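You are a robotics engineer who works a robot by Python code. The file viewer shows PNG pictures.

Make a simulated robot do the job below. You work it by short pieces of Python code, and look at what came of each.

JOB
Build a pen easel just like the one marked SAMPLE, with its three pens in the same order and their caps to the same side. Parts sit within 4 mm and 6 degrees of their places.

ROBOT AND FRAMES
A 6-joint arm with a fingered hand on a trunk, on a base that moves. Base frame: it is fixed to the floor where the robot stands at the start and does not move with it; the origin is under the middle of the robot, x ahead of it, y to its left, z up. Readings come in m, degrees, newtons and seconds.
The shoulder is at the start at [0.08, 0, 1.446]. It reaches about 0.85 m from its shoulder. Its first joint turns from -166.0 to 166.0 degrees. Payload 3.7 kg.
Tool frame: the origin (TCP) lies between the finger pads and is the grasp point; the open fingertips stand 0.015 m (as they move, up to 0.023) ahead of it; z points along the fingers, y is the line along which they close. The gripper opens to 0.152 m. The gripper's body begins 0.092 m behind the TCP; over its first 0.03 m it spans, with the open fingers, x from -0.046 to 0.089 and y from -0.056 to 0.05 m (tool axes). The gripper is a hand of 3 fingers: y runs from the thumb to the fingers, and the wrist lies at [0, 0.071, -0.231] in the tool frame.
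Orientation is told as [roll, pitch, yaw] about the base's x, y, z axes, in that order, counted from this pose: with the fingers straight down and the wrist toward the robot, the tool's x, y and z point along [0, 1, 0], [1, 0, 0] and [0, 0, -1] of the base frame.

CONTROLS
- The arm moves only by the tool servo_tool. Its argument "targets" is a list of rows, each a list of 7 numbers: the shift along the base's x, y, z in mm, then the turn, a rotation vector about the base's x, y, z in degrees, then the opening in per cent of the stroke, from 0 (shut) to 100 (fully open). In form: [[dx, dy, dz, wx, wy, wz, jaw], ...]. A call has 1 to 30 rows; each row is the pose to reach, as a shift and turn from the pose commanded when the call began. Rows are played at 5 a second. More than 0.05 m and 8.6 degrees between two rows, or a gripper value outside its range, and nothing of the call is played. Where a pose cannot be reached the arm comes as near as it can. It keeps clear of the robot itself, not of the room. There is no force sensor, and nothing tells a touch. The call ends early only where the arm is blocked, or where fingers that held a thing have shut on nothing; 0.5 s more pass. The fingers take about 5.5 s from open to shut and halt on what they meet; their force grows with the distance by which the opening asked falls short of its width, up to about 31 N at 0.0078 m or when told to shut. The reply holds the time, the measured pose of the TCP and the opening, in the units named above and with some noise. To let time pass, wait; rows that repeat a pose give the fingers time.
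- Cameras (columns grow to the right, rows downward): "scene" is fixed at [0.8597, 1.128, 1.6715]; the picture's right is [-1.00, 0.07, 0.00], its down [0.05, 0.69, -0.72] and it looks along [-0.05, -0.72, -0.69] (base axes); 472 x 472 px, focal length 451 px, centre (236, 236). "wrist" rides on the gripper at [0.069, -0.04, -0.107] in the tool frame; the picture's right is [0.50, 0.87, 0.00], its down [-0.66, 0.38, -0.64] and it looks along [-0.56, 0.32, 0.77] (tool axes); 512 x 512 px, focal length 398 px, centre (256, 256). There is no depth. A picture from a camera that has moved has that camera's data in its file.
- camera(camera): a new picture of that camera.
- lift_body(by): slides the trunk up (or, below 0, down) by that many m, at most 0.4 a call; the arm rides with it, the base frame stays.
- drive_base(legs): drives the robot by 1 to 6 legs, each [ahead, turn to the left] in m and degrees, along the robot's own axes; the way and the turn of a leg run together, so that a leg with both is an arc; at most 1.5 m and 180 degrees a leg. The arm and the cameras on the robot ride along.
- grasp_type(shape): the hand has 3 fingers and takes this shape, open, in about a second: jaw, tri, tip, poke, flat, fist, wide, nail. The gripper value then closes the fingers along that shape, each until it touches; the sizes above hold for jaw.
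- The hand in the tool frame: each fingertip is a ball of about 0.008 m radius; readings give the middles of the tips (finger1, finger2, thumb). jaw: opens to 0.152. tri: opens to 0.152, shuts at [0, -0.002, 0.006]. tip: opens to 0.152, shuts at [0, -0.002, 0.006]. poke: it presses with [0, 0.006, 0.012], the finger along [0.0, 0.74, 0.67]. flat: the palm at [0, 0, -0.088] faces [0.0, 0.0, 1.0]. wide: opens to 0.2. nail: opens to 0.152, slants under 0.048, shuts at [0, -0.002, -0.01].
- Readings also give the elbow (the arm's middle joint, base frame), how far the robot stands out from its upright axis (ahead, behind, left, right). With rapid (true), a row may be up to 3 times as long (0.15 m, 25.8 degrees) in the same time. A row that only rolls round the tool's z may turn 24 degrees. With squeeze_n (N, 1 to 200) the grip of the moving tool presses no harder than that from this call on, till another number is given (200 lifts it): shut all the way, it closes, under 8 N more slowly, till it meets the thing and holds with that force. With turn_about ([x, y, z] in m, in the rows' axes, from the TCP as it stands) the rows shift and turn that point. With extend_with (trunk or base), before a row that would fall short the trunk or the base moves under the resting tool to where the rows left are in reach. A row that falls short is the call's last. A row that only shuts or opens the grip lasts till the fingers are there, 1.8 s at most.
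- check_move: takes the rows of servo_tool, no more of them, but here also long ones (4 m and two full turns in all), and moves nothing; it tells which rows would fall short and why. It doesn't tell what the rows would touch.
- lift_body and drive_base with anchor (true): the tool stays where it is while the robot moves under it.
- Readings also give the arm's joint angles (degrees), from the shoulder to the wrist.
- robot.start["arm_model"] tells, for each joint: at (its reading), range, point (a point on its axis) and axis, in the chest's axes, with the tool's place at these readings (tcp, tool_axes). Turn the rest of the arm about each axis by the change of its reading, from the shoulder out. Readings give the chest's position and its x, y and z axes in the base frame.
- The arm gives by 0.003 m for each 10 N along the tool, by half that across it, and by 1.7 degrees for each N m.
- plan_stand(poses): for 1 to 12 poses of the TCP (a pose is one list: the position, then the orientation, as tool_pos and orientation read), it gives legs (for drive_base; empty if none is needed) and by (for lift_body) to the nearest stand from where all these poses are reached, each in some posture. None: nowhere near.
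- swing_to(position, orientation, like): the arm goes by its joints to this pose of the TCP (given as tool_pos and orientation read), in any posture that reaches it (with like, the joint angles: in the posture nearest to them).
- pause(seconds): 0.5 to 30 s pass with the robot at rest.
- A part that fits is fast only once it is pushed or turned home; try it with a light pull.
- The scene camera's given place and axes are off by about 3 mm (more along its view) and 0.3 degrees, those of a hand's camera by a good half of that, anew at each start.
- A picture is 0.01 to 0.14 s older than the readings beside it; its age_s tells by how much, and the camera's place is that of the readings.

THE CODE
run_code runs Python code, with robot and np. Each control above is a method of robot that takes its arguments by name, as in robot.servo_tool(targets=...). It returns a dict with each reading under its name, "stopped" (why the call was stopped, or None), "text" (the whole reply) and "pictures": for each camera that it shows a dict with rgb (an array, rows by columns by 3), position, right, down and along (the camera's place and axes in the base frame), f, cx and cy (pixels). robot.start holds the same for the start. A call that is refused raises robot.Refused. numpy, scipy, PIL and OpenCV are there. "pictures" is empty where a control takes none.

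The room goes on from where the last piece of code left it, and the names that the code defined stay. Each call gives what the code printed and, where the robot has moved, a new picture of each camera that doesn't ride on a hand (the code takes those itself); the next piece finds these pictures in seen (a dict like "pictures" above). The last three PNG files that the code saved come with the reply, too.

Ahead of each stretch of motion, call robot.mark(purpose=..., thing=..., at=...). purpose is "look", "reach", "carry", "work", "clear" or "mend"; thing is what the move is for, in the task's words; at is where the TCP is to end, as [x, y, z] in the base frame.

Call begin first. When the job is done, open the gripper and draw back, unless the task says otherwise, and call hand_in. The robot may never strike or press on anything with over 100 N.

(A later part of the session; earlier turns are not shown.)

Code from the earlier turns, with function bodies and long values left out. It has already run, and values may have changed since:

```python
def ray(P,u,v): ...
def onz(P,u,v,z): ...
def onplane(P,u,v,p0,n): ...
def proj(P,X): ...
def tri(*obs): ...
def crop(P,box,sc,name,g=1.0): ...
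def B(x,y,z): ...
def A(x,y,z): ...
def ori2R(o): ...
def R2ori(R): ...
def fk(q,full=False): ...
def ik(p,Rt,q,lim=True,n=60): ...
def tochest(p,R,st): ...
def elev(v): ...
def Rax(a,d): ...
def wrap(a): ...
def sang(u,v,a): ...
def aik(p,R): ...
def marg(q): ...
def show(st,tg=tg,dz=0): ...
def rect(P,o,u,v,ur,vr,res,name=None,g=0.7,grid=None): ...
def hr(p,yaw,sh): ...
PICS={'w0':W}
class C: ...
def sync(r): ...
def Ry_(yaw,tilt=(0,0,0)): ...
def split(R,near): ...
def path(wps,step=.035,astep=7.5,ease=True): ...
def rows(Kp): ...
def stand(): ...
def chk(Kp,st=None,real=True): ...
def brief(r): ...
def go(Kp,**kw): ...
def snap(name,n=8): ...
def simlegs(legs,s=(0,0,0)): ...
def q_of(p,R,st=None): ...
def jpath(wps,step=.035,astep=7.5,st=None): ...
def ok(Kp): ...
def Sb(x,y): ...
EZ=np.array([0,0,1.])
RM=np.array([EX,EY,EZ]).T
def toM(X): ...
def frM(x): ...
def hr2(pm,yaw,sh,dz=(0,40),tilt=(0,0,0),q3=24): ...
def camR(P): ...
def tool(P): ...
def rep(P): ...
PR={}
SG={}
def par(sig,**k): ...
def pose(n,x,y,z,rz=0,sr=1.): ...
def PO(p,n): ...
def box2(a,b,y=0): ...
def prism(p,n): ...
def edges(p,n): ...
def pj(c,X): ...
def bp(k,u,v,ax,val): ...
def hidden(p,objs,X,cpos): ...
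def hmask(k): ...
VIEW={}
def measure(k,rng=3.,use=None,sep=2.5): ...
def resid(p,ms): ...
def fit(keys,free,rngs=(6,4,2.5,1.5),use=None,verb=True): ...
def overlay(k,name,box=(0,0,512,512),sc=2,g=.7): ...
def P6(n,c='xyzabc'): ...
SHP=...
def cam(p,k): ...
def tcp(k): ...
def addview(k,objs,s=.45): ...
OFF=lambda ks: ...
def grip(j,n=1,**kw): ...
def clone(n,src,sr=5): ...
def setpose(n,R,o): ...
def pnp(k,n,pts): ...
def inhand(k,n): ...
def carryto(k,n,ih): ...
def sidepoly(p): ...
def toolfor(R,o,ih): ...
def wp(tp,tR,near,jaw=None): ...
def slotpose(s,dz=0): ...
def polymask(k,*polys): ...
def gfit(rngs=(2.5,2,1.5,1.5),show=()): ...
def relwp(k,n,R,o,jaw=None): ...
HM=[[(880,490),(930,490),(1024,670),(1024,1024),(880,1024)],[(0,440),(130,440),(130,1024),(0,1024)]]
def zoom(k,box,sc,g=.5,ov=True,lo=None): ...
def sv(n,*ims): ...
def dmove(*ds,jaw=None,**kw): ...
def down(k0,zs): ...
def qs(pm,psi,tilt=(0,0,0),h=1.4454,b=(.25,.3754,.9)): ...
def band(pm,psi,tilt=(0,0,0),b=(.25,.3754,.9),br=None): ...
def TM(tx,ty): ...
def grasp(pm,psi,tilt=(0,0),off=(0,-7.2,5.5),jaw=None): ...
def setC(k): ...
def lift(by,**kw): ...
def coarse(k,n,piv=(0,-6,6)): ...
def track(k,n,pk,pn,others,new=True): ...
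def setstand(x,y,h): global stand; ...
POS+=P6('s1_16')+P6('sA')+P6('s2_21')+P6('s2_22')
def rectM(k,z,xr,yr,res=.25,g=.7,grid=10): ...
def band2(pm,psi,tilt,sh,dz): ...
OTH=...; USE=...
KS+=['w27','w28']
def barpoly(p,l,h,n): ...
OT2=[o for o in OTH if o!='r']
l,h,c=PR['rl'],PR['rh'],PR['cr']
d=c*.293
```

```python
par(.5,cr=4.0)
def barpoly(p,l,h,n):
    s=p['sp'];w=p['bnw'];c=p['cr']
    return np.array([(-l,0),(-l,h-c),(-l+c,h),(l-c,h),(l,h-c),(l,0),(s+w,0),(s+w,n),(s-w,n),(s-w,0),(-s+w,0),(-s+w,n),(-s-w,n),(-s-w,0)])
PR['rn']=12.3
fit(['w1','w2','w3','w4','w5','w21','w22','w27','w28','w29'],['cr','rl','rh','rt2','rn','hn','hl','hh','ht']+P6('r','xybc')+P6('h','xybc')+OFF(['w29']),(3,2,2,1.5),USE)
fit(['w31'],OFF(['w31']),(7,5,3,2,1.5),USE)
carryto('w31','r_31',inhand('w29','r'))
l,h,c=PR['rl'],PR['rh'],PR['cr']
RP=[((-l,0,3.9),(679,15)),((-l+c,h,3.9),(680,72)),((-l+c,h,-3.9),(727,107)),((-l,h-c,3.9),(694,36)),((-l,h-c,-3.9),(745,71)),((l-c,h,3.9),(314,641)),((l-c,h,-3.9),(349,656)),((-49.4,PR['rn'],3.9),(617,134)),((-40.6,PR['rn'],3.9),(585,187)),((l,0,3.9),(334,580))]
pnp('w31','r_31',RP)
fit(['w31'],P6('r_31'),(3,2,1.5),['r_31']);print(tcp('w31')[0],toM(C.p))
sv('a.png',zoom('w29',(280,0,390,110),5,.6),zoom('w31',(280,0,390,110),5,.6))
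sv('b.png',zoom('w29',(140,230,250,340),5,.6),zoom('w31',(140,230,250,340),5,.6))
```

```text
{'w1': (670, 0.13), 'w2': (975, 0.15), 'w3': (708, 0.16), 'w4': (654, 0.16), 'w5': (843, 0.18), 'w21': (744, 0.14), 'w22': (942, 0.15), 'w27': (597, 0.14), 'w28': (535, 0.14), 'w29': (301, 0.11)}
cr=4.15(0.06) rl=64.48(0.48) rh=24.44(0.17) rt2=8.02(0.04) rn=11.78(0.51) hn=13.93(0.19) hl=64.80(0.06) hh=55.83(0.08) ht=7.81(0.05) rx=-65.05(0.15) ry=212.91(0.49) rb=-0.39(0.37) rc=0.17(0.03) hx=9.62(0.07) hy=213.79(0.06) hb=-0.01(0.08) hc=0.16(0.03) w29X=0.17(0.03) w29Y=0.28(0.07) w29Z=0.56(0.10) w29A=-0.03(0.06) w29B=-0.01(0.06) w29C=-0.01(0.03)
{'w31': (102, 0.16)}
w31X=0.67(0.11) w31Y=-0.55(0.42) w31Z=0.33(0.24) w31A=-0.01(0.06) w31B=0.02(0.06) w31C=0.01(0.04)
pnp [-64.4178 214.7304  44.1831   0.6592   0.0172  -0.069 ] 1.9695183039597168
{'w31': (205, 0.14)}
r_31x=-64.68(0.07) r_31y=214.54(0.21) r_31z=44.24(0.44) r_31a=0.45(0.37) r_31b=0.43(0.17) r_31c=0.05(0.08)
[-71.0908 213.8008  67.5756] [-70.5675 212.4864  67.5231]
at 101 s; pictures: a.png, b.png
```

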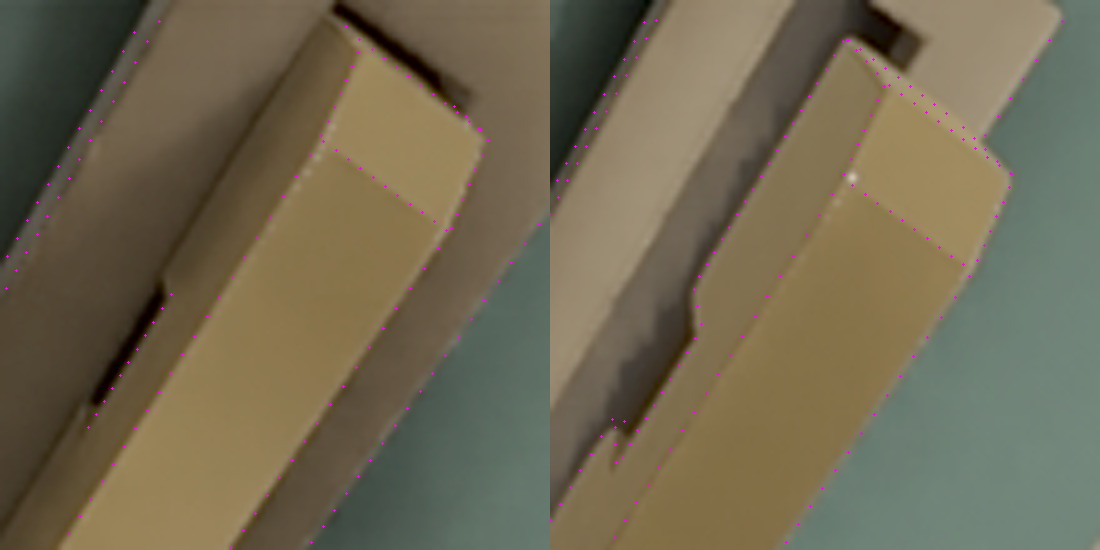

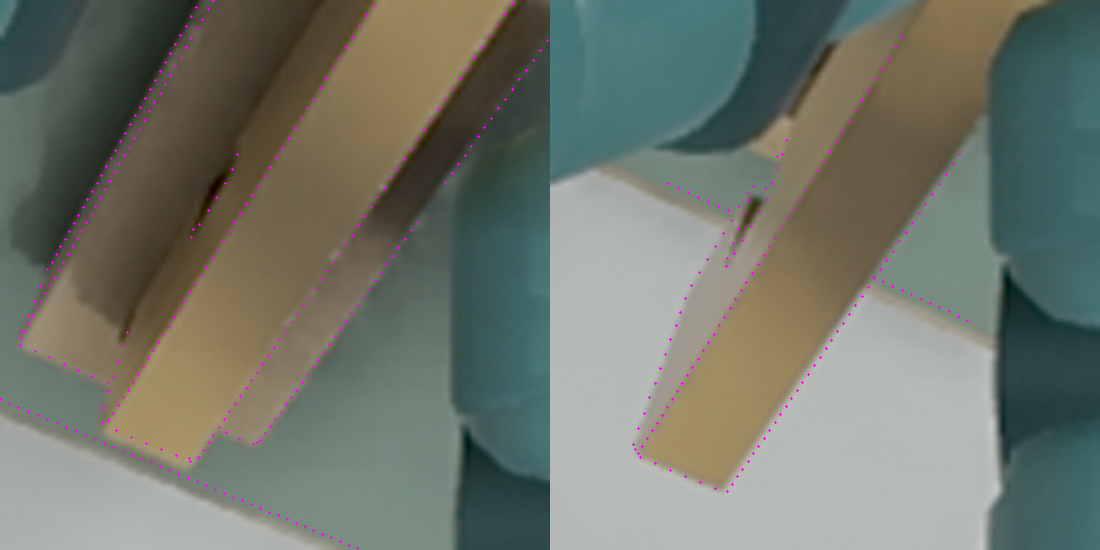

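```python
ih=inhand('w31','r_31')
def ow(o,ih,R=None,near=None,jaw=None): return wp(*toolfor(Rax(EZ,.25) if R is None else R,o,ih),C.yaw if near is None else near,jaw)
Kp=path([ow([-45,195,76],ih),ow([45,135,76],ih),ow([54,50,64],ih),ow([52.4,-1.6,52],ih)],step=.025)
print(toM(Kp[:,:3]).round(0).tolist());chk(Kp[-1:],real=False)
if ok(Kp):
    go(Kp);snap('w32');addview('w32',['r_32']+OT2,.6);polymask('w32',*HM);carryto('w32','r_32',ih)
    fit(['w32'],OFF(['w32']),(5,3,2),USE);carryto('w32','r_32',ih);print(tcp('w32')[0],toM(C.p));overlay('w32','c.png')
```

```text
[[-67.0, 208.0, 78.0], [-56.0, 198.0, 97.0], [-36.0, 185.0, 99.0], [-14.0, 175.0, 99.0], [8.0, 164.0, 99.0], [29.0, 151.0, 99.0], [39.0, 129.0, 99.0], [42.0, 105.0, 97.0], [44.0, 81.0, 93.0], [47.0, 57.0, 89.0], [48.0, 33.0, 84.0], [47.0, 10.0, 78.0], [46.0, -2.0, 75.0]]
[  0.723   0.214   0.925 175.01   -0.829  -4.564   0.   ] (array([ -10.,   26.,   65.,  -14.,  -48., -160.]), np.float64(12.2))
t 104.4 stop None pos [0.722, 0.2144, 0.926] ori [0.6, 4.7, 174.8] gap 0.0074 q [-10.5, 25.2, 0.0, 66.1, -14.6, -48.6, -159.6] chest [0.1208, 0.1473, 1.4738]
  tips [[0.0062, 0.0046, 0.0045], [-0.0062, 0.004, 0.0035], [0.0004, -0.0159, 0.0074]]
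  err mm [-1.3971 -0.0408  0.7124]
{'w32': (962, 0.27)}
w32X=-0.15(0.03) w32Y=1.05(0.02) w32Z=1.04(0.06) w32A=-0.11(0.02) w32B=-0.02(0.03) w32C=0.05(0.01)
[44.6051 -1.3422 77.083 ] [45.8167 -2.1779 75.2876]
at 104 s; pictures: scene, c.png
```

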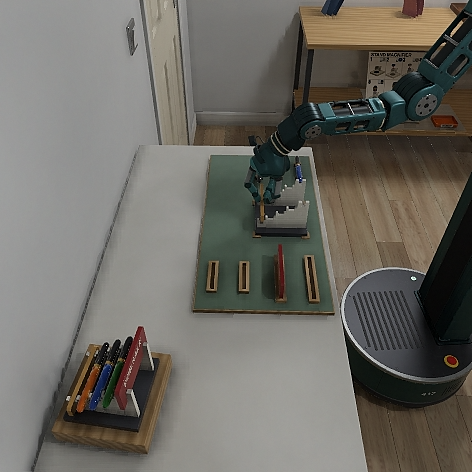

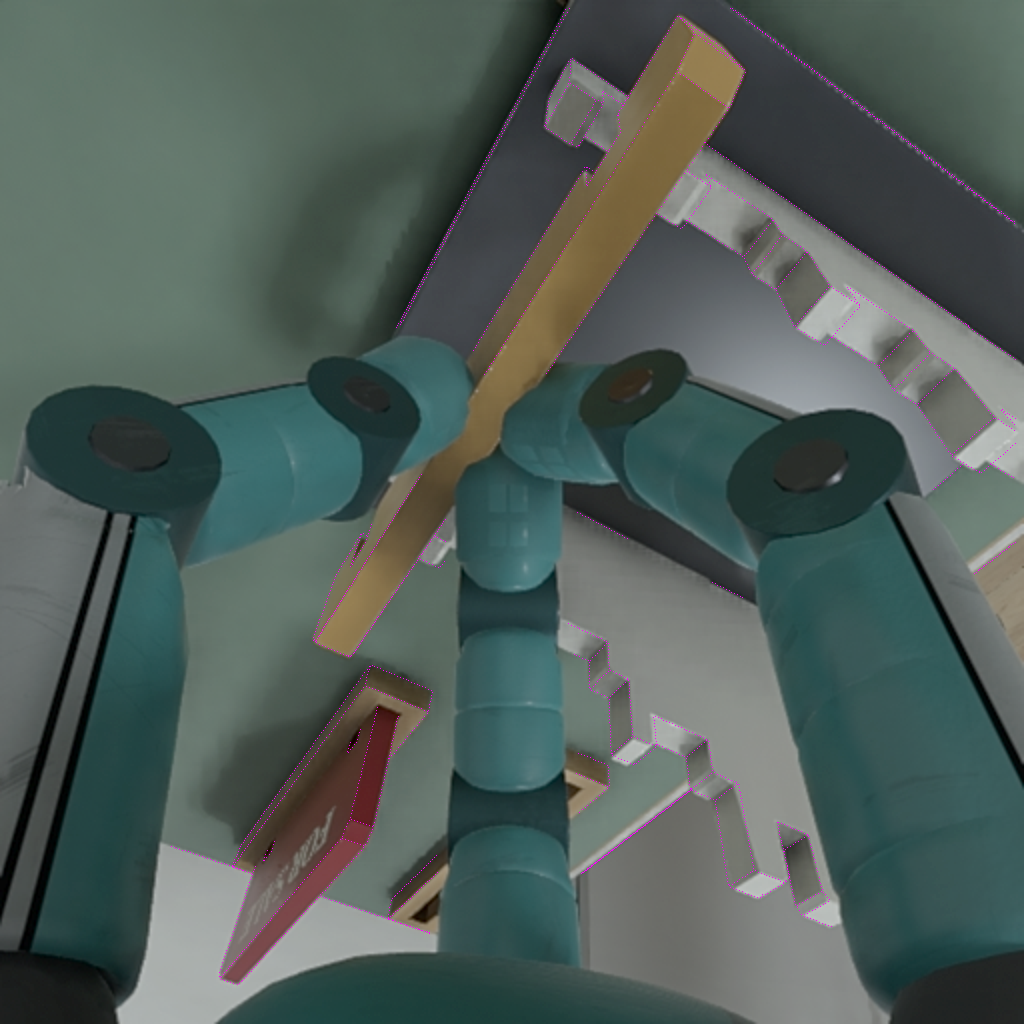

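```python
par(.7,bch=1.0)
def barpoly(p,l,h,n):
    s=p['sp'];w=p['bnw'];c=p['cr'];b=p['bch']
    N=lambda s:[(s+w+b,0),(s+w,b),(s+w,n),(s-w,n),(s-w,b),(s-w-b,0)]
    return np.array([(-l,0),(-l,h-c),(-l+c,h),(l-c,h),(l,h-c),(l,0)]+N(s)+N(-s))
PR['rl']=64.8;SG['rl']=(64.8,.1);PR['ry']=213.5
KS+=['w29','w31','w32'];USE+=['r_31','r_32'];POS+=P6('r_31')+P6('r_32')+P6('sB');SHP+=['cr','rn','hn']
gfit((3,2,1.5,1.5),show=P6('r_32')+P6('sA')+P6('sB')+P6('b')+P6('r')+['rl','rh','rt2','rn','r0','r1','rf','rt','t']+OFF(['w32']))
def slotpt(n,u,v):
    _,_,R,o=prism(PR,n);return R@[u,v,0]+o
ur=(PR['r0']+PR['r1'])/2;print(slotpt('sA',ur,13),slotpt('sB',ur,13));print(inhand('w31','r_31')[1],inhand('w32','r_32')[1])
sv('a.png',zoom('w32',(265,0,385,120),8,.6))
sv('b.png',zoom('w32',(140,230,250,340),8,.6))
```

```text
{'w1': (669, 0.12), 'w2': (981, 0.15), 'w3': (707, 0.15), 'w4': (662, 0.16), 'w5': (841, 0.18), 'w6': (1086, 0.2), 'w7': (992, 0.17), 'w8': (601, 0.17), 'w16': (662, 0.13), 'w18': (694, 0.13), 'w19': (783, 0.15), 'w21': (738, 0.12), 'w22': (942, 0.14), 'w27': (597, 0.14), 'w28': (536, 0.15), 'w29': (301, 0.11), 'w31': (306, 0.14), 'w32': (1171, 0.15)}
cx=-1.32 cy=1.41 cz=-1.78 ca=0.18 cb=-0.01 cc=0.08 ck=-0.00 cf=0.29 r_32x=51.28 r_32y=-0.74 r_32z=53.36 r_32a=-0.20 r_32b=-0.14 r_32c=0.16 sAx=-0.48 sAy=-46.12 sAz=19.05 sAa=-0.17 sAb=-0.02 sAc=0.65 sBx=0.16 sBy=43.08 sBz=19.49 sBa=0.12 sBb=-0.61 sBc=-0.35 bx=0.02 by=-1.02 bz=18.57 ba=0.00 bb=0.00 bc=0.21 rx=-65.33 ry=213.19 rz=6.00 ra=0.00 rb=0.18 rc=0.20 rl=64.83 rh=24.37 rt2=7.96 rn=10.84 r0=48.62 r1=57.26 rf=13.16 rt=26.02 t=7.76 w32X=-0.15 w32Y=0.77 w32Z=0.81 w32A=-0.04 w32B=0.04 w32C=0.02
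[ 52.4463 -45.4754  32.0736] [52.9551 42.7317 33.0519]
[-1.0308 -4.7629 24.1113] [-1.0433 -4.7891 23.9336]
at 104 s; pictures: a.png, b.png
```

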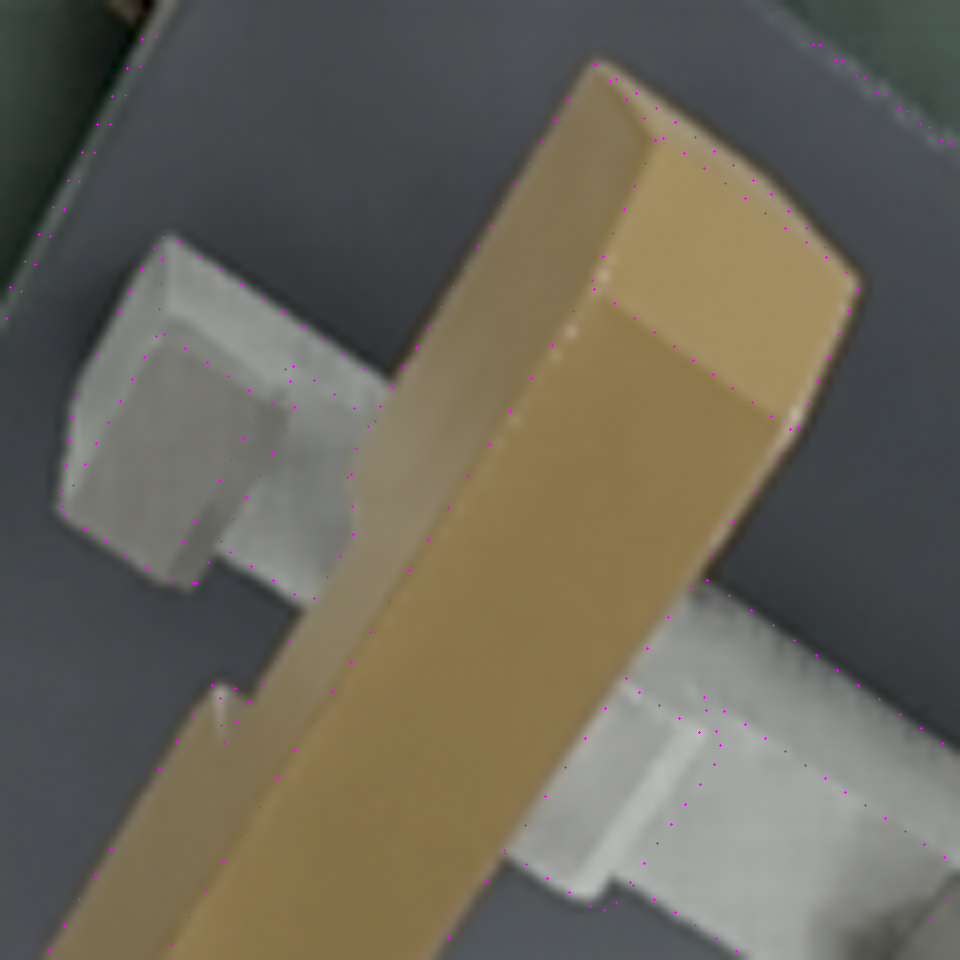

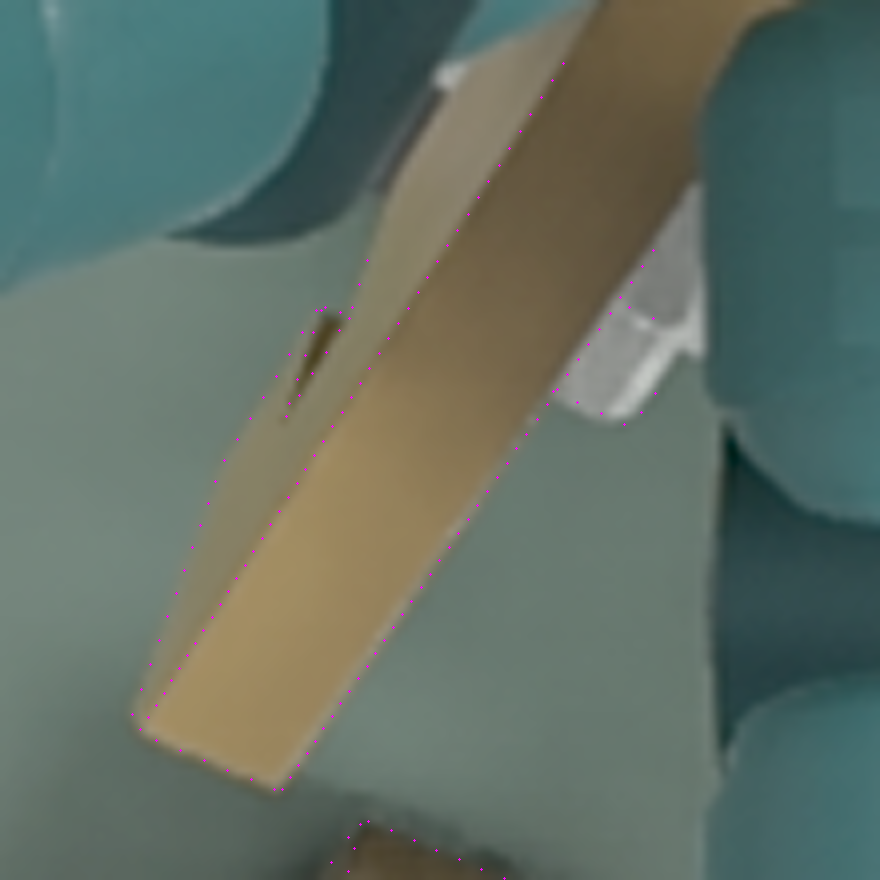

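```python
def seat(n):
    SG[n+'z']=(19.0,.03);SG[n+'b']=(0,.02)
seat('sB');seat('sA')
fit(['w32'],P6('sB'),(2,1.5,1.5),['sB']);print(slotpt('sA',ur,13),slotpt('sB',ur,13))
w_=relwp('w32','r_32',Rax(EZ,.1),np.array([52.45,-.8,47]));print(toM(w_[0]),w_)
k0=np.r_[w_[0],w_[1],w_[2],0]
go(down(k0,[3,-1,-6,-10]))
def rigid(k,n,pk,pn,others,free=()):
    snap(k,6);addview(k,[n]+others,.7);polymask(k,*HM);ih=inhand(pk,pn);carryto(k,n,ih);u=[o for o in others if o!='m']
    fit([k],OFF([k]),(6,4,3,2),u,verb=False);carryto(k,n,ih)
    fit([k],OFF([k])+P6(n)+list(free),(4,3,2,1.5),u+[n]);print('tcp',tcp(k)[0],'cmd',toM(C.p),'inhand',inhand(k,n)[1])
rigid('w33','r_33','w32','r_32',OT2)
sv('a.png',zoom('w33',(265,0,385,120),8,.6));overlay('w33','c.png')
```

```text
{'w32': (277, 0.23)}
sBx=-0.64(0.06) sBy=43.45(0.13) sBz=19.00(0.03) sBa=0.14(0.12) sBb=-0.00(0.02) sBc=0.08(0.12)
[ 52.4463 -45.4754  32.0736] [52.2962 43.4853 32.0008]
[47.0424 -2.3132 68.9382] (array([0.7246, 0.2142, 0.9189]), np.float64(174.94113902141422), array([-0.6208, -4.4468]), None)
t 105.7 stop None pos [0.7246, 0.215, 0.9097] ori [0.6, 4.7, 174.8] gap 0.0074 q [-10.5, 26.2, 0.0, 60.7, -15.8, -44.4, -158.0] chest [0.1211, 0.1475, 1.4738]
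  tips [[0.0062, 0.0046, 0.0045], [-0.0062, 0.004, 0.0035], [0.0004, -0.0159, 0.0074]]
  err mm [-0.0042  0.8113  0.7618]
{'w33': (1227, 0.19)}
w33X=-0.83(0.03) w33Y=0.11(0.02) w33Z=0.02(0.06) w33A=-0.07(0.02) w33B=-0.01(0.03) w33C=-0.05(0.01) r_33x=52.74(0.05) r_33y=-0.82(0.06) r_33z=36.69(0.18) r_33a=-1.01(0.12) r_33b=-0.14(0.11) r_33c=0.22(0.04)
tcp [45.9381 -1.3079 59.7179] cmd [47.0424 -2.3132 58.9382] inhand [-0.7063 -4.9024 23.5002]
at 106 s; pictures: scene, a.png, c.png
```

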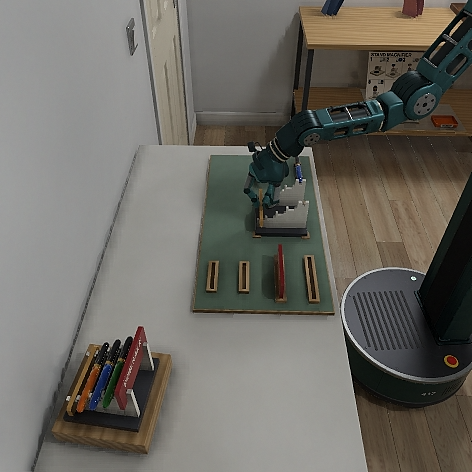

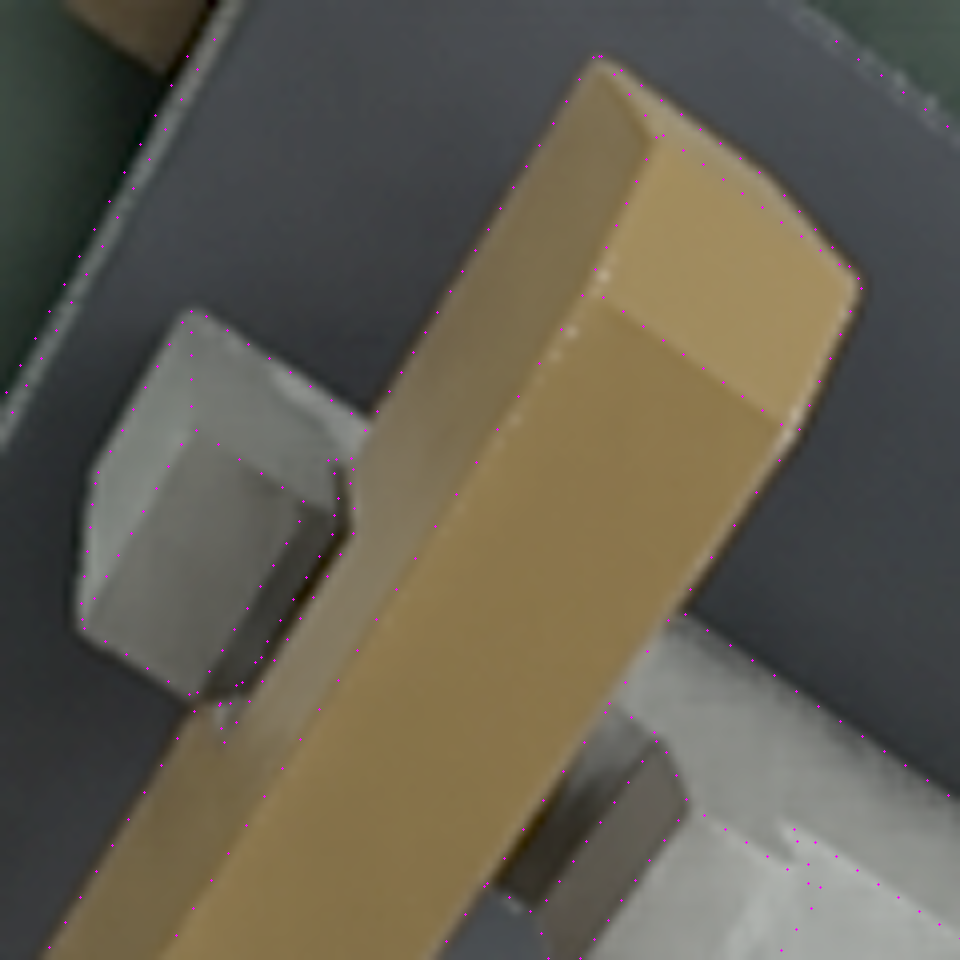

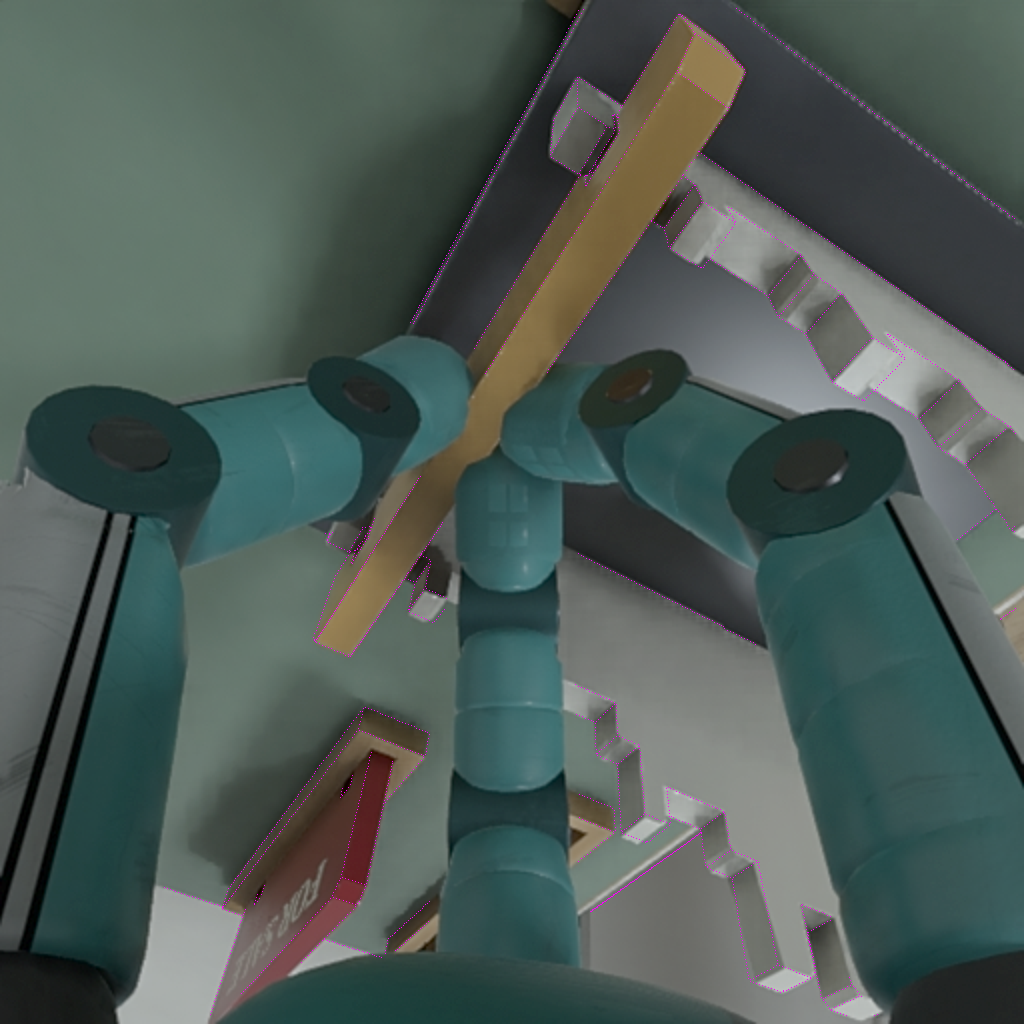

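```python
dmove((-.2,-.15,-2.5),(-.2,-.15,-5),(-.2,-.15,-7),(-.2,-.15,-9))
rigid('w34','r_34','w32','r_32',OT2);overlay('w34','c.png')
```

```text
t 106.9 stop None pos [0.7242, 0.2144, 0.8995] ori [0.6, 4.7, 174.8] gap 0.0074 q [-10.5, 26.7, 0.0, 57.8, -16.5, -42.2, -157.0] chest [0.121, 0.1476, 1.4738]
  tips [[0.0062, 0.0046, 0.0045], [-0.0062, 0.004, 0.0035], [0.0004, -0.0159, 0.0074]]
  err mm [-0.1907  0.3415 -0.4382]
{'w34': (1180, 0.27)}
w34X=-1.08(0.02) w34Y=0.71(0.02) w34Z=0.42(0.06) w34A=-0.12(0.02) w34B=-0.06(0.03) w34C=-0.08(0.01) r_34x=52.72(0.05) r_34y=-0.59(0.06) r_34z=27.36(0.18) r_34a=-1.05(0.12) r_34b=-0.21(0.12) r_34c=0.17(0.04)
tcp [45.8924 -1.0636 50.3844] cmd [46.8424 -2.4632 49.9382] inhand [-0.7175 -4.9088 23.5064]
at 107 s; pictures: scene, c.png
```

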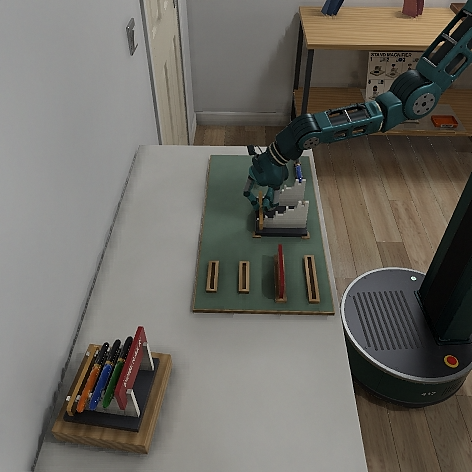

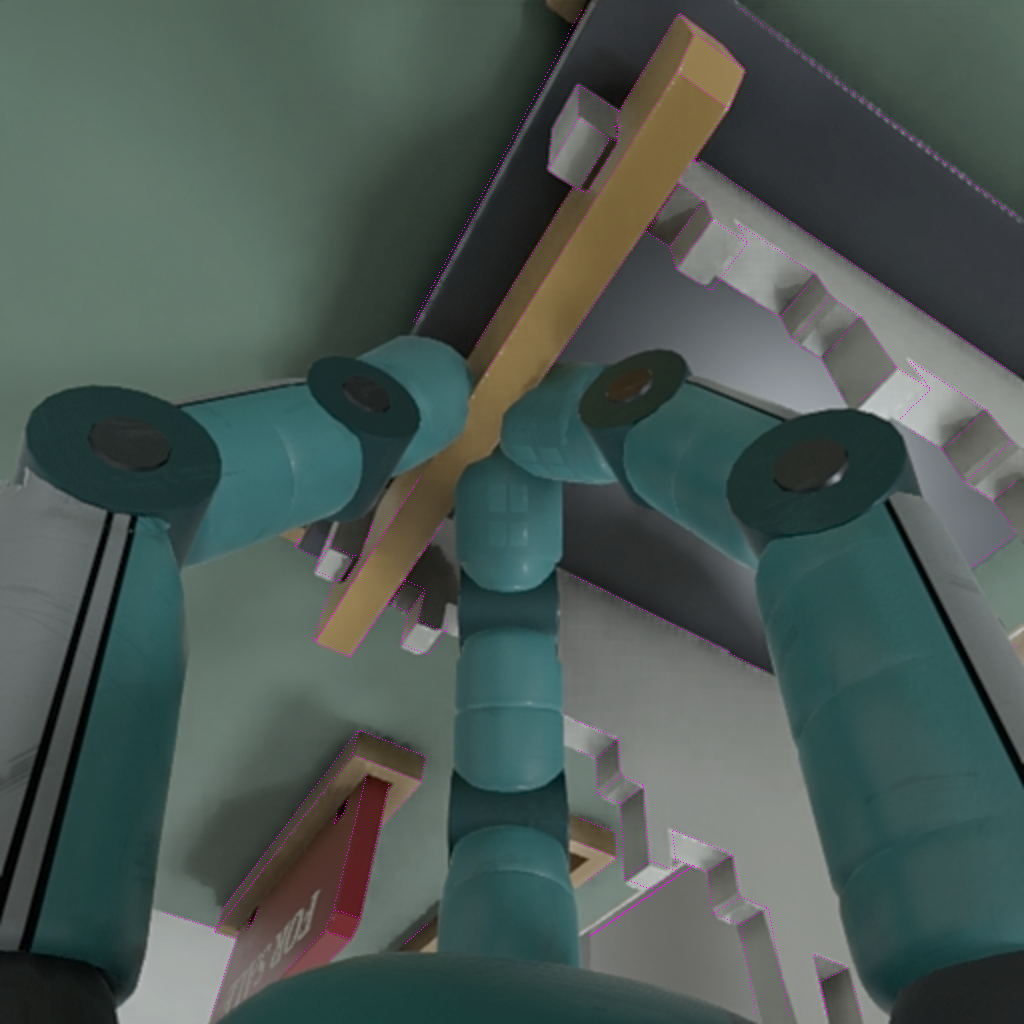

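```python
robot.mark(purpose='work',thing='yellow front rail of the easel',at=frM([46,-1.5,43]).tolist())
dmove((0,0,-3),(0,0,-6),(0,0,-8),(0,0,-9.3))
rigid('w35','r_35','w32','r_32',OT2,P6('sA')+P6('sB'));overlay('w35','c.png')
```

```text
t 107.9 stop None pos [0.7239, 0.2156, 0.8938] ori [0.5, 4.8, 174.9] gap 0.0075 q [-10.6, 27.2, 0.0, 55.2, -17.2, -40.0, -156.0] chest [0.1203, 0.1483, 1.4746]
  tips [[0.0057, 0.003, 0.0055], [-0.0062, 0.004, 0.0035], [0.0004, -0.0159, 0.0074]]
  err mm [-0.4907  1.5415  3.1618]
{'w35': (1131, 0.17)}
w35X=0.03(0.06) w35Y=0.25(0.03) w35Z=0.26(0.06) w35A=-0.10(0.03) w35B=0.03(0.04) w35C=0.03(0.02) r_35x=53.26(0.09) r_35y=-0.10(0.19) r_35z=20.79(0.41) r_35a=0.30(0.35) r_35b=-0.12(0.15) r_35c=0.35(0.08) sAx=0.26(0.08) sAy=-45.94(0.11) sAz=19.00(0.03) sAa=-0.03(0.12) sAb=-0.00(0.02) sAc=0.53(0.08) sBx=-0.19(0.07) sBy=44.02(0.15) sBz=19.00(0.03) sBa=0.14(0.16) sBb=-0.00(0.02) sBc=0.43(0.10)
tcp [46.4269 -0.9812 43.75  ] cmd [46.8424 -2.4632 40.6382] inhand [-1.0828 -4.9409 23.4334]
at 108 s; pictures: scene, c.png
```

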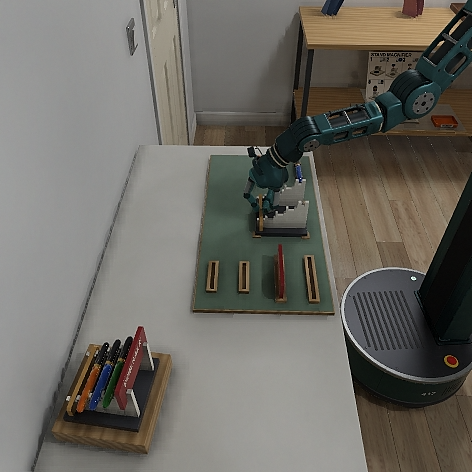

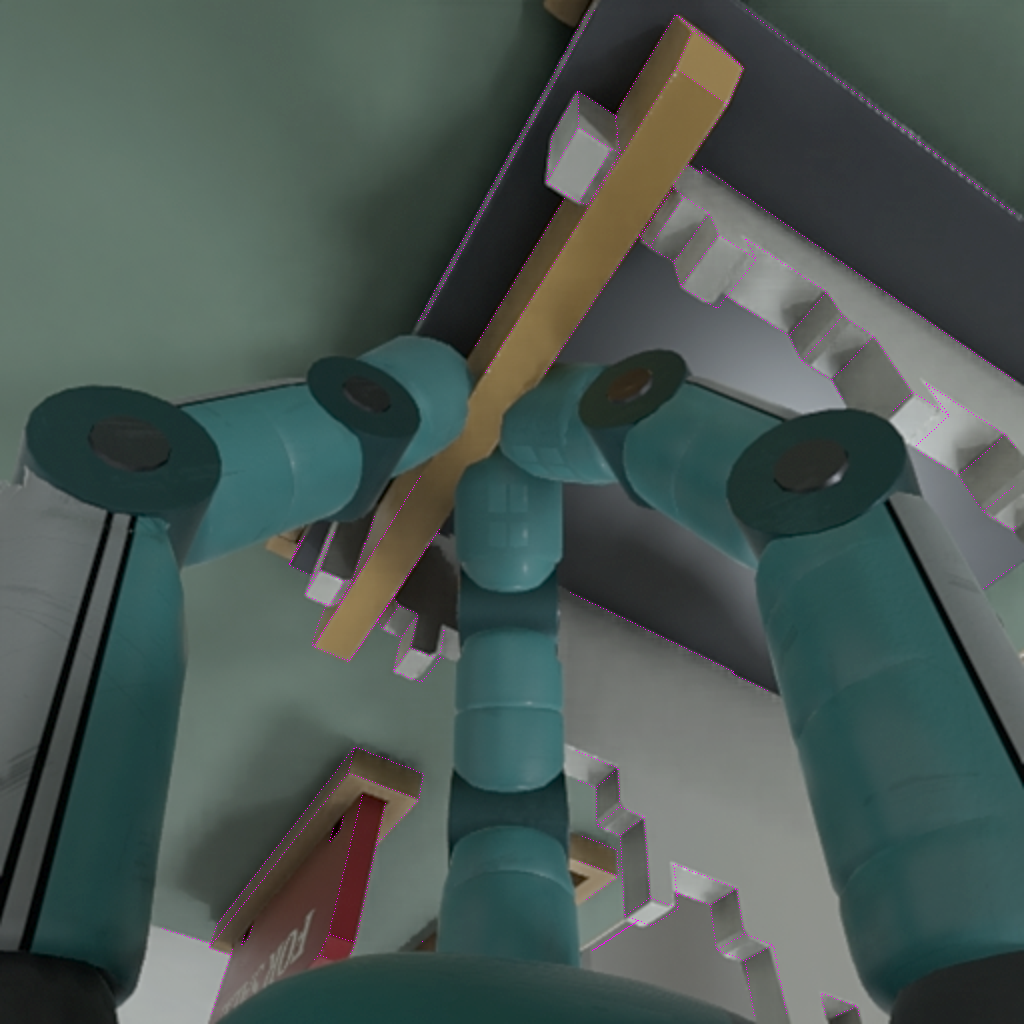

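```python
clone('rF','r_35');OT3=OT2+['rF'];USE+=['rF']
B2=(.1207,.148,-.3);setstand(*B2)
PO_=(0,-7,6)
for ty in(-8,-10,-12,-15):
    g_=grasp([54.7,-215.6,20],0.15,(0,ty),PO_)
    print(ty,band(toM(g_[0]),0,(0,ty,0),b=B2),[qs(toM(g_[0]),0,(0,ty,0),h,B2) for h in(1.32,1.33,1.34,1.35,1.36)])
```

```text
-8          -          [None, None, None, None, None]
-10 1.326-1.334 q7  -10 [array([  15,   58,   28,   -5, -116,  -11]), array([  15,   60,   22,   -5, -111,  -10]), None, None, None]
-12 1.338-1.354 q7  -10 [array([  15,   54,   38,   -5, -119,  -11]), array([  15,   54,   34,   -5, -116,  -11]), array([  15,   55,   30,   -5, -113,  -11]), array([  15,   57,   24,   -5, -109,  -10]), None]
-15 1.350-1.382 q7  -10 [array([  15,   49,   47,   -5, -121,  -12]), array([  15,   49,   45,   -5, -119,  -12]), array([  15,   50,   42,   -5, -116,  -11]), array([  15,   50,   39,   -5, -114,  -11]), array([  15,   51,   35,   -5, -111,  -11])]
at 108 s; pictures: none, as the robot has not moved
```

```python
def chain(*fs):
    sav=(C.p.copy(),C.R.copy(),C.yaw,C.jaw);out=[]
    for f in fs:
        k=f();out.append(k);setC(k[-1])
    C.p,C.R,C.yaw,C.jaw=sav;return out
def here(d=(0,0,0),jaw=None):
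    y,t=split(C.R,C.yaw);return np.r_[C.p+RM@np.array(d)/1000,y,t[:2],C.jaw if jaw is None else jaw]
def W_(k):return (k[:3],k[3],k[4:6],k[6])
g_=grasp([54.7,-215.6,20+128],0.15,(0,-11.5),PO_,24)
K0,K1,K2=chain(lambda:np.array([here((0,0,2.5)),here((0,0,2.5),20)]),
  lambda:path([W_(here((6,0,32),24)),(frM([66,-60,110]),150,None,24),(frM([62,-170,135]),95,None,24)],step=.03,astep=8),
  lambda:jpath([g_],astep=8))
print(len(K1),len(K2));print(np.c_[toM(K1[:,:3]),K1[:,3]].round(0).tolist());chk(K2[::3],real=False)
if ok(np.vstack([K0,K1])) and ok(np.vstack([K1[::2],K2])):
    robot.mark(purpose='clear',thing='yellow front rail of the easel',at=K1[2,:3].tolist())
    go(K0)
    robot.mark(purpose='reach',thing='orange pen',at=(g_[0]-[0,0,.128]).tolist())
    go(K1);snap('w36');go(K2);snap('w37')
    for k in('w36','w37'):addview(k,OT3);polymask(k,*HM);rep(PICS[k])
    fit(['w36'],OFF(['w36']),(5,3,2,1.5),USE)
    overlay('w36','b.png');overlay('w37','c.png')
```

```text
13 15
[[49.0, -2.0, 57.0, 175.0], [55.0, -6.0, 84.0, 174.0], [60.0, -23.0, 96.0, 166.0], [63.0, -40.0, 103.0, 159.0], [66.0, -57.0, 109.0, 151.0], [67.0, -73.0, 114.0, 144.0], [68.0, -89.0, 120.0, 136.0], [69.0, -105.0, 124.0, 129.0], [69.0, -120.0, 128.0, 121.0], [68.0, -135.0, 131.0, 114.0], [66.0, -149.0, 134.0, 106.0], [64.0, -163.0, 135.0, 99.0], [62.0, -170.0, 135.0, 95.0]]
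[ 0.725  0.047  0.984 91.699  1.405 -1.058 24.   ] (array([  4.,  43.,  48., -38., -86., -94.]), np.float64(28.7))
[ 0.736  0.05   0.983 71.039  7.089 -7.611 24.   ] (array([  6.,  46.,  42., -31., -91., -76.]), np.float64(23.8))
[  0.743   0.043   0.987  49.347   8.139 -13.137  24.   ] (array([  9.,  49.,  37., -24., -96., -57.]), np.float64(18.9))
[  0.742   0.028   0.993  27.24    5.538 -15.741  24.   ] (array([  11.,   53.,   31.,  -16., -101.,  -39.]), np.float64(14.0))
[  0.729   0.01    1.      5.334   1.114 -14.072  24.   ] (array([  14.,   56.,   25.,   -9., -106.,  -20.]), np.float64(9.0))
would fall short: row 22 (row 22: joint 6 at its end (1 is at the shoulder); short by 0.004 m and 197.0 degrees; another posture of the arm reaches the last pose; with extend_with the robot looks for a place from which the rows are in reach)
fingertips at the last pose, as now bent (base frame): [[0.722, 0.007, 1.001], [0.722, -0.005, 1.002], [0.703, 0.002, 0.995]]
at 108 s; pictures: scene
```

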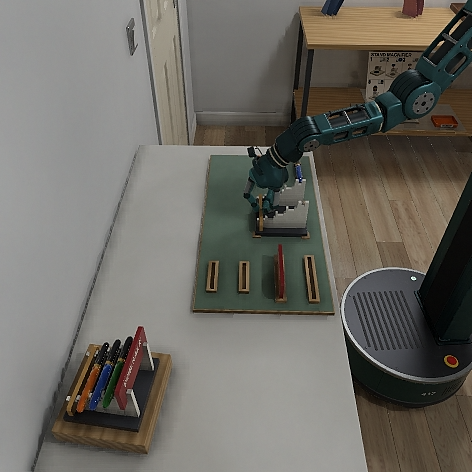

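```python
def sgo(K,**kw):
    if not ok(K):raise RuntimeError('out of reach')
    r=go(K,**kw)
    if r['stopped']:raise RuntimeError('stopped')
robot.mark(purpose='clear',thing='yellow front rail of the easel',at=K1[2,:3].tolist())
sgo(K0)
robot.mark(purpose='reach',thing='orange pen',at=(g_[0]-[0,0,.128]).tolist())
sgo(K1);snap('w36');sgo(K2);snap('w37')
for k in('w36','w37'):addview(k,OT3);polymask(k,*HM);rep(PICS[k])
fit(['w36'],OFF(['w36']),(5,3,2,1.5),USE)
overlay('w36','b.png');overlay('w37','c.png')
```

```text
t 109.1 stop None pos [0.7271, 0.2141, 0.8944] ori [0.6, 4.6, 175.0] gap 0.0332 q [-10.4, 27.4, 0.0, 55.4, -16.9, -40.4, -156.6] chest [0.1234, 0.1471, 1.4739]
  tips [[0.0214, 0.0117, 0.0065], [-0.021, 0.0122, 0.0062], [-0.0013, -0.0234, 0.0074]]
  err mm [2.7093 0.0415 1.2618]
t 112.2 stop None pos [0.7246, 0.0452, 0.9854] ori [-0.1, -0.1, 95.2] gap 0.0373 q [3.0, 41.7, 0.0, 50.1, -39.5, -85.7, -97.7] chest [0.1207, 0.1481, 1.4734]
  tips [[0.0227, 0.0126, 0.0066], [-0.0233, 0.013, 0.0059], [-0.0002, -0.026, 0.0061]]
  err mm [ 1.1792 -0.6402  0.4   ]
t 115.5 stop None pos [0.7178, 0.0001, 1.0054] ori [-0.2, -11.4, -5.1] gap 0.0373 q [14.8, 57.1, 0.0, 24.6, -5.3, -109.8, -10.6] chest [0.1209, 0.1479, 1.4734]
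  tips [[0.0227, 0.0126, 0.0066], [-0.0233, 0.013, 0.0059], [-0.0002, -0.026, 0.0061]]
  err mm [ 0.3772 -0.5253  0.1249]
tool M [  61.9372 -168.2691  134.9664] yaw 95.22 tilt [ 0.0176 -0.1331] err [  1.574   47.3126 -20.3088]
tool M [  58.6511 -214.264   154.9595] yaw -5.16 tilt [ -1.051  -11.2534] err [-1.7121  1.3176 -0.3156]
{'w36': (90, 0.1)}
w36X=-0.27(0.23) w36Y=0.72(0.23) w36Z=-0.12(0.34) w36A=-0.03(0.05) w36B=0.05(0.05) w36C=0.00(0.05)
at 116 s; pictures: scene, b.png, c.png
```

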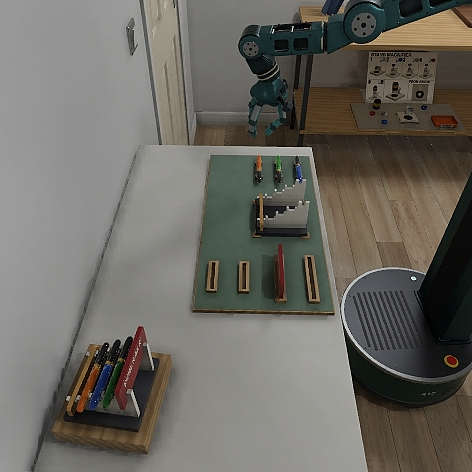

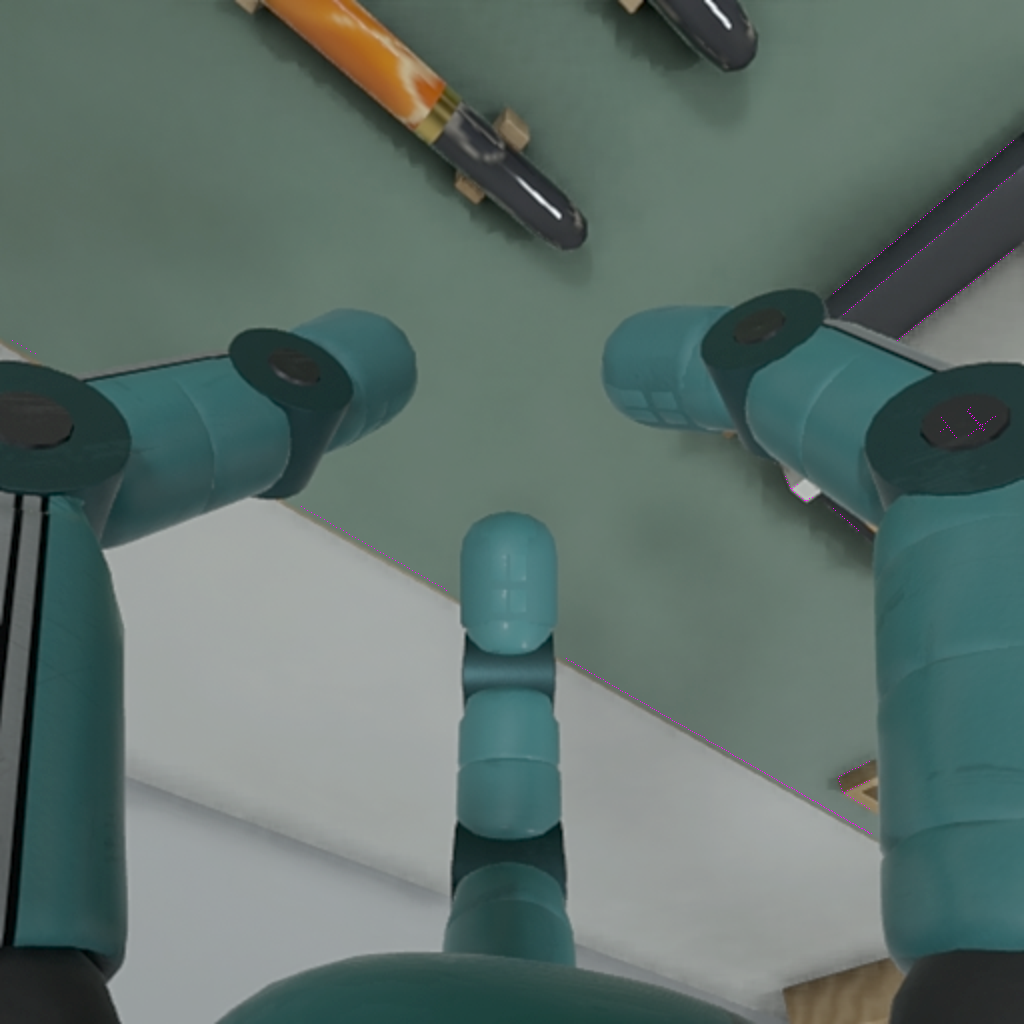

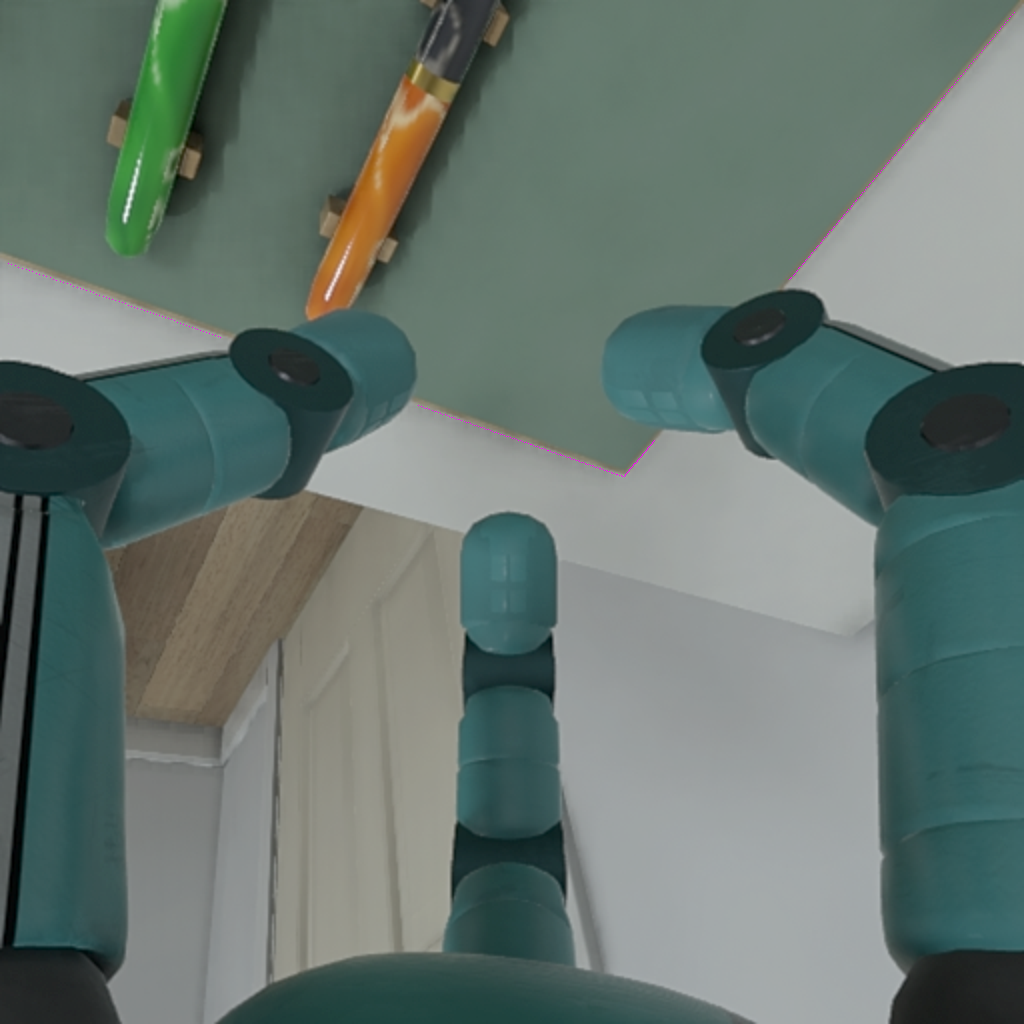

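```python
par(.5,qr=7.1,qc=7.0,q1=7.0,q2=6.4,q3=5.6,q4=4.4,q5=3.0);par(1,ql=68.3,qb0=-19.5,qb1=-14.3)
def penpose(n,x,y,z,c):
    par(5,**{n+'x':x,n+'y':y,n+'z':z});par(3,**{n+'a':0,n+'b':0,n+'c':c})
penpose('pO',54.7,-215.6,20,180.15);penpose('pG',-5.3,-215.6,20,180.15);penpose('pB',-65.3,-215.6,20,.15)
def penprof(p):
    l=p['ql'];s=np.array([l-25,l-18,l-11,l-6,l-2.2,l]);r=np.array([p['q1'],p['q2'],p['q3'],p['q4'],p['q5']])
    return np.r_[-s[::-1],p['qb0'],p['qb1'],s],np.r_[r[::-1],p['qc'],p['qc'],p['qr'],p['qr'],r]
def penedges(p,n,cp):
    R,o=PO(p,n);c=R.T@(cp-o);s,r=penprof(p);dr=np.gradient(r,s);D=np.hypot(c[0],c[2]);ph=np.arctan2(c[2],c[0])
    da=np.arccos(np.clip((r+dr*(c[1]-s))/D,-.98,.98))
    pt=lambda s,r,a:np.stack(np.broadcast_arrays(r*np.cos(a),s,r*np.sin(a)),-1)
    L=[pt(s,r,ph+da),pt(s,r,ph-da)]+[pt(p[b],p['qr'],ph+np.linspace(-1,1,4)) for b in('qb0','qb1')]
    for i,sg in((0,-1),(-1,1)):L.append(pt(s[i],r[i],ph+(np.pi if sg*(c[1]-s[i])>0 else 0)+np.linspace(-.9,.9,2)))
    return np.concatenate([np.stack([a[:-1],a[1:]],1) for a in L])@R.T+o
_edges=edges;_hidden=hidden;_cam=cam
class G: cp=None
def cam(p,k):
    c=_cam(p,k);G.cp=c[0];return c
def edges(p,n): return penedges(p,n,G.cp) if n[0]=='p' else _edges(p,n)
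def hidden(p,objs,X,cpos):
    H_=_hidden(p,[n for n in objs if n[0]!='p'],X,cpos)
    for n in objs:
        if n[0]!='p':continue
        R,o=PO(p,n);x=(X-o)@R;d=(cpos-X)@R;t=np.clip(-(x[:,0]*d[:,0]+x[:,2]*d[:,2])/(d[:,0]**2+d[:,2]**2),0,1);q=x+t[:,None]*d
        s,r=penprof(p);H_|=np.hypot(q[:,0],q[:,2])<np.interp(q[:,1],s,r,0,0)-.6
    return H_
def resid(p,ms):
    Ec={};out=[]
    for k,m in ms.items():
        X=np.zeros((len(m['N']),3));c=cam(p,k)
        for n in set(m['N']):
            if n not in Ec or n[0]=='p':Ec[n]=edges(p,n)
            g=m['N']==n;E=Ec[n][m['I'][g]];X[g]=E[:,0]+m['F'][g,None]*(E[:,1]-E[:,0])
        out.append(((pj(c,X)-m['y'])*m['n']).sum(1))
    return np.concatenate(out)
PK=['w0','w1','w8','w18','w36','w37']
for k in PK:VIEW[k]=VIEW[k]+['pO','pG','pB']
USE+=['pO','pG','pB'];PSH='qr qc q1 q2 q3 q4 q5 ql qb0 qb1'.split()
fit(PK,PSH+P6('pO','xyz')+P6('pG','xyz')+P6('pB','xyz')+OFF(['w0','w36','w37']),(4,3,2,2,1.5),USE)
sv('a.png',zoom('w36',(110,0,390,140),3.6,.7));sv('b.png',zoom('w37',(40,0,270,170),4,.7));sv('c.png',zoom('w1',(0,0,210,210),4.5,.7))
```

```text
{'w0': (152, 0.25), 'w1': (1004, 0.15), 'w8': (629, 0.18), 'w18': (628, 0.17), 'w36': (274, 0.15), 'w37': (214, 0.16)}
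qr=7.19(0.03) qc=6.52(0.04) q1=6.78(0.08) q2=6.54(0.09) q3=5.67(0.10) q4=4.90(0.15) q5=2.73(0.35) ql=68.47(0.21) qb0=-19.16(0.20) qb1=-14.02(0.20) pOx=55.15(0.17) pOy=-215.55(0.21) pOz=18.86(0.25) pGx=-4.88(0.10) pGy=-215.72(0.18) pGz=18.88(0.18) pBx=-64.90(0.20) pBy=-216.13(0.25) pBz=19.17(0.51) w0X=0.18(0.23) w0Y=0.08(0.34) w0Z=0.04(0.29) w0A=0.01(0.06) w0B=-0.01(0.06) w0C=-0.01(0.05) w36X=-1.08(0.15) w36Y=0.66(0.14) w36Z=-0.33(0.23) w36A=0.01(0.04) w36B=0.07(0.05) w36C=-0.05(0.03) w37X=1.50(0.17) w37Y=0.79(0.20) w37Z=0.53(0.32) w37A=0.02(0.06) w37B=-0.06(0.06) w37C=0.02(0.05)
at 116 s; pictures: a.png, b.png, c.png
```

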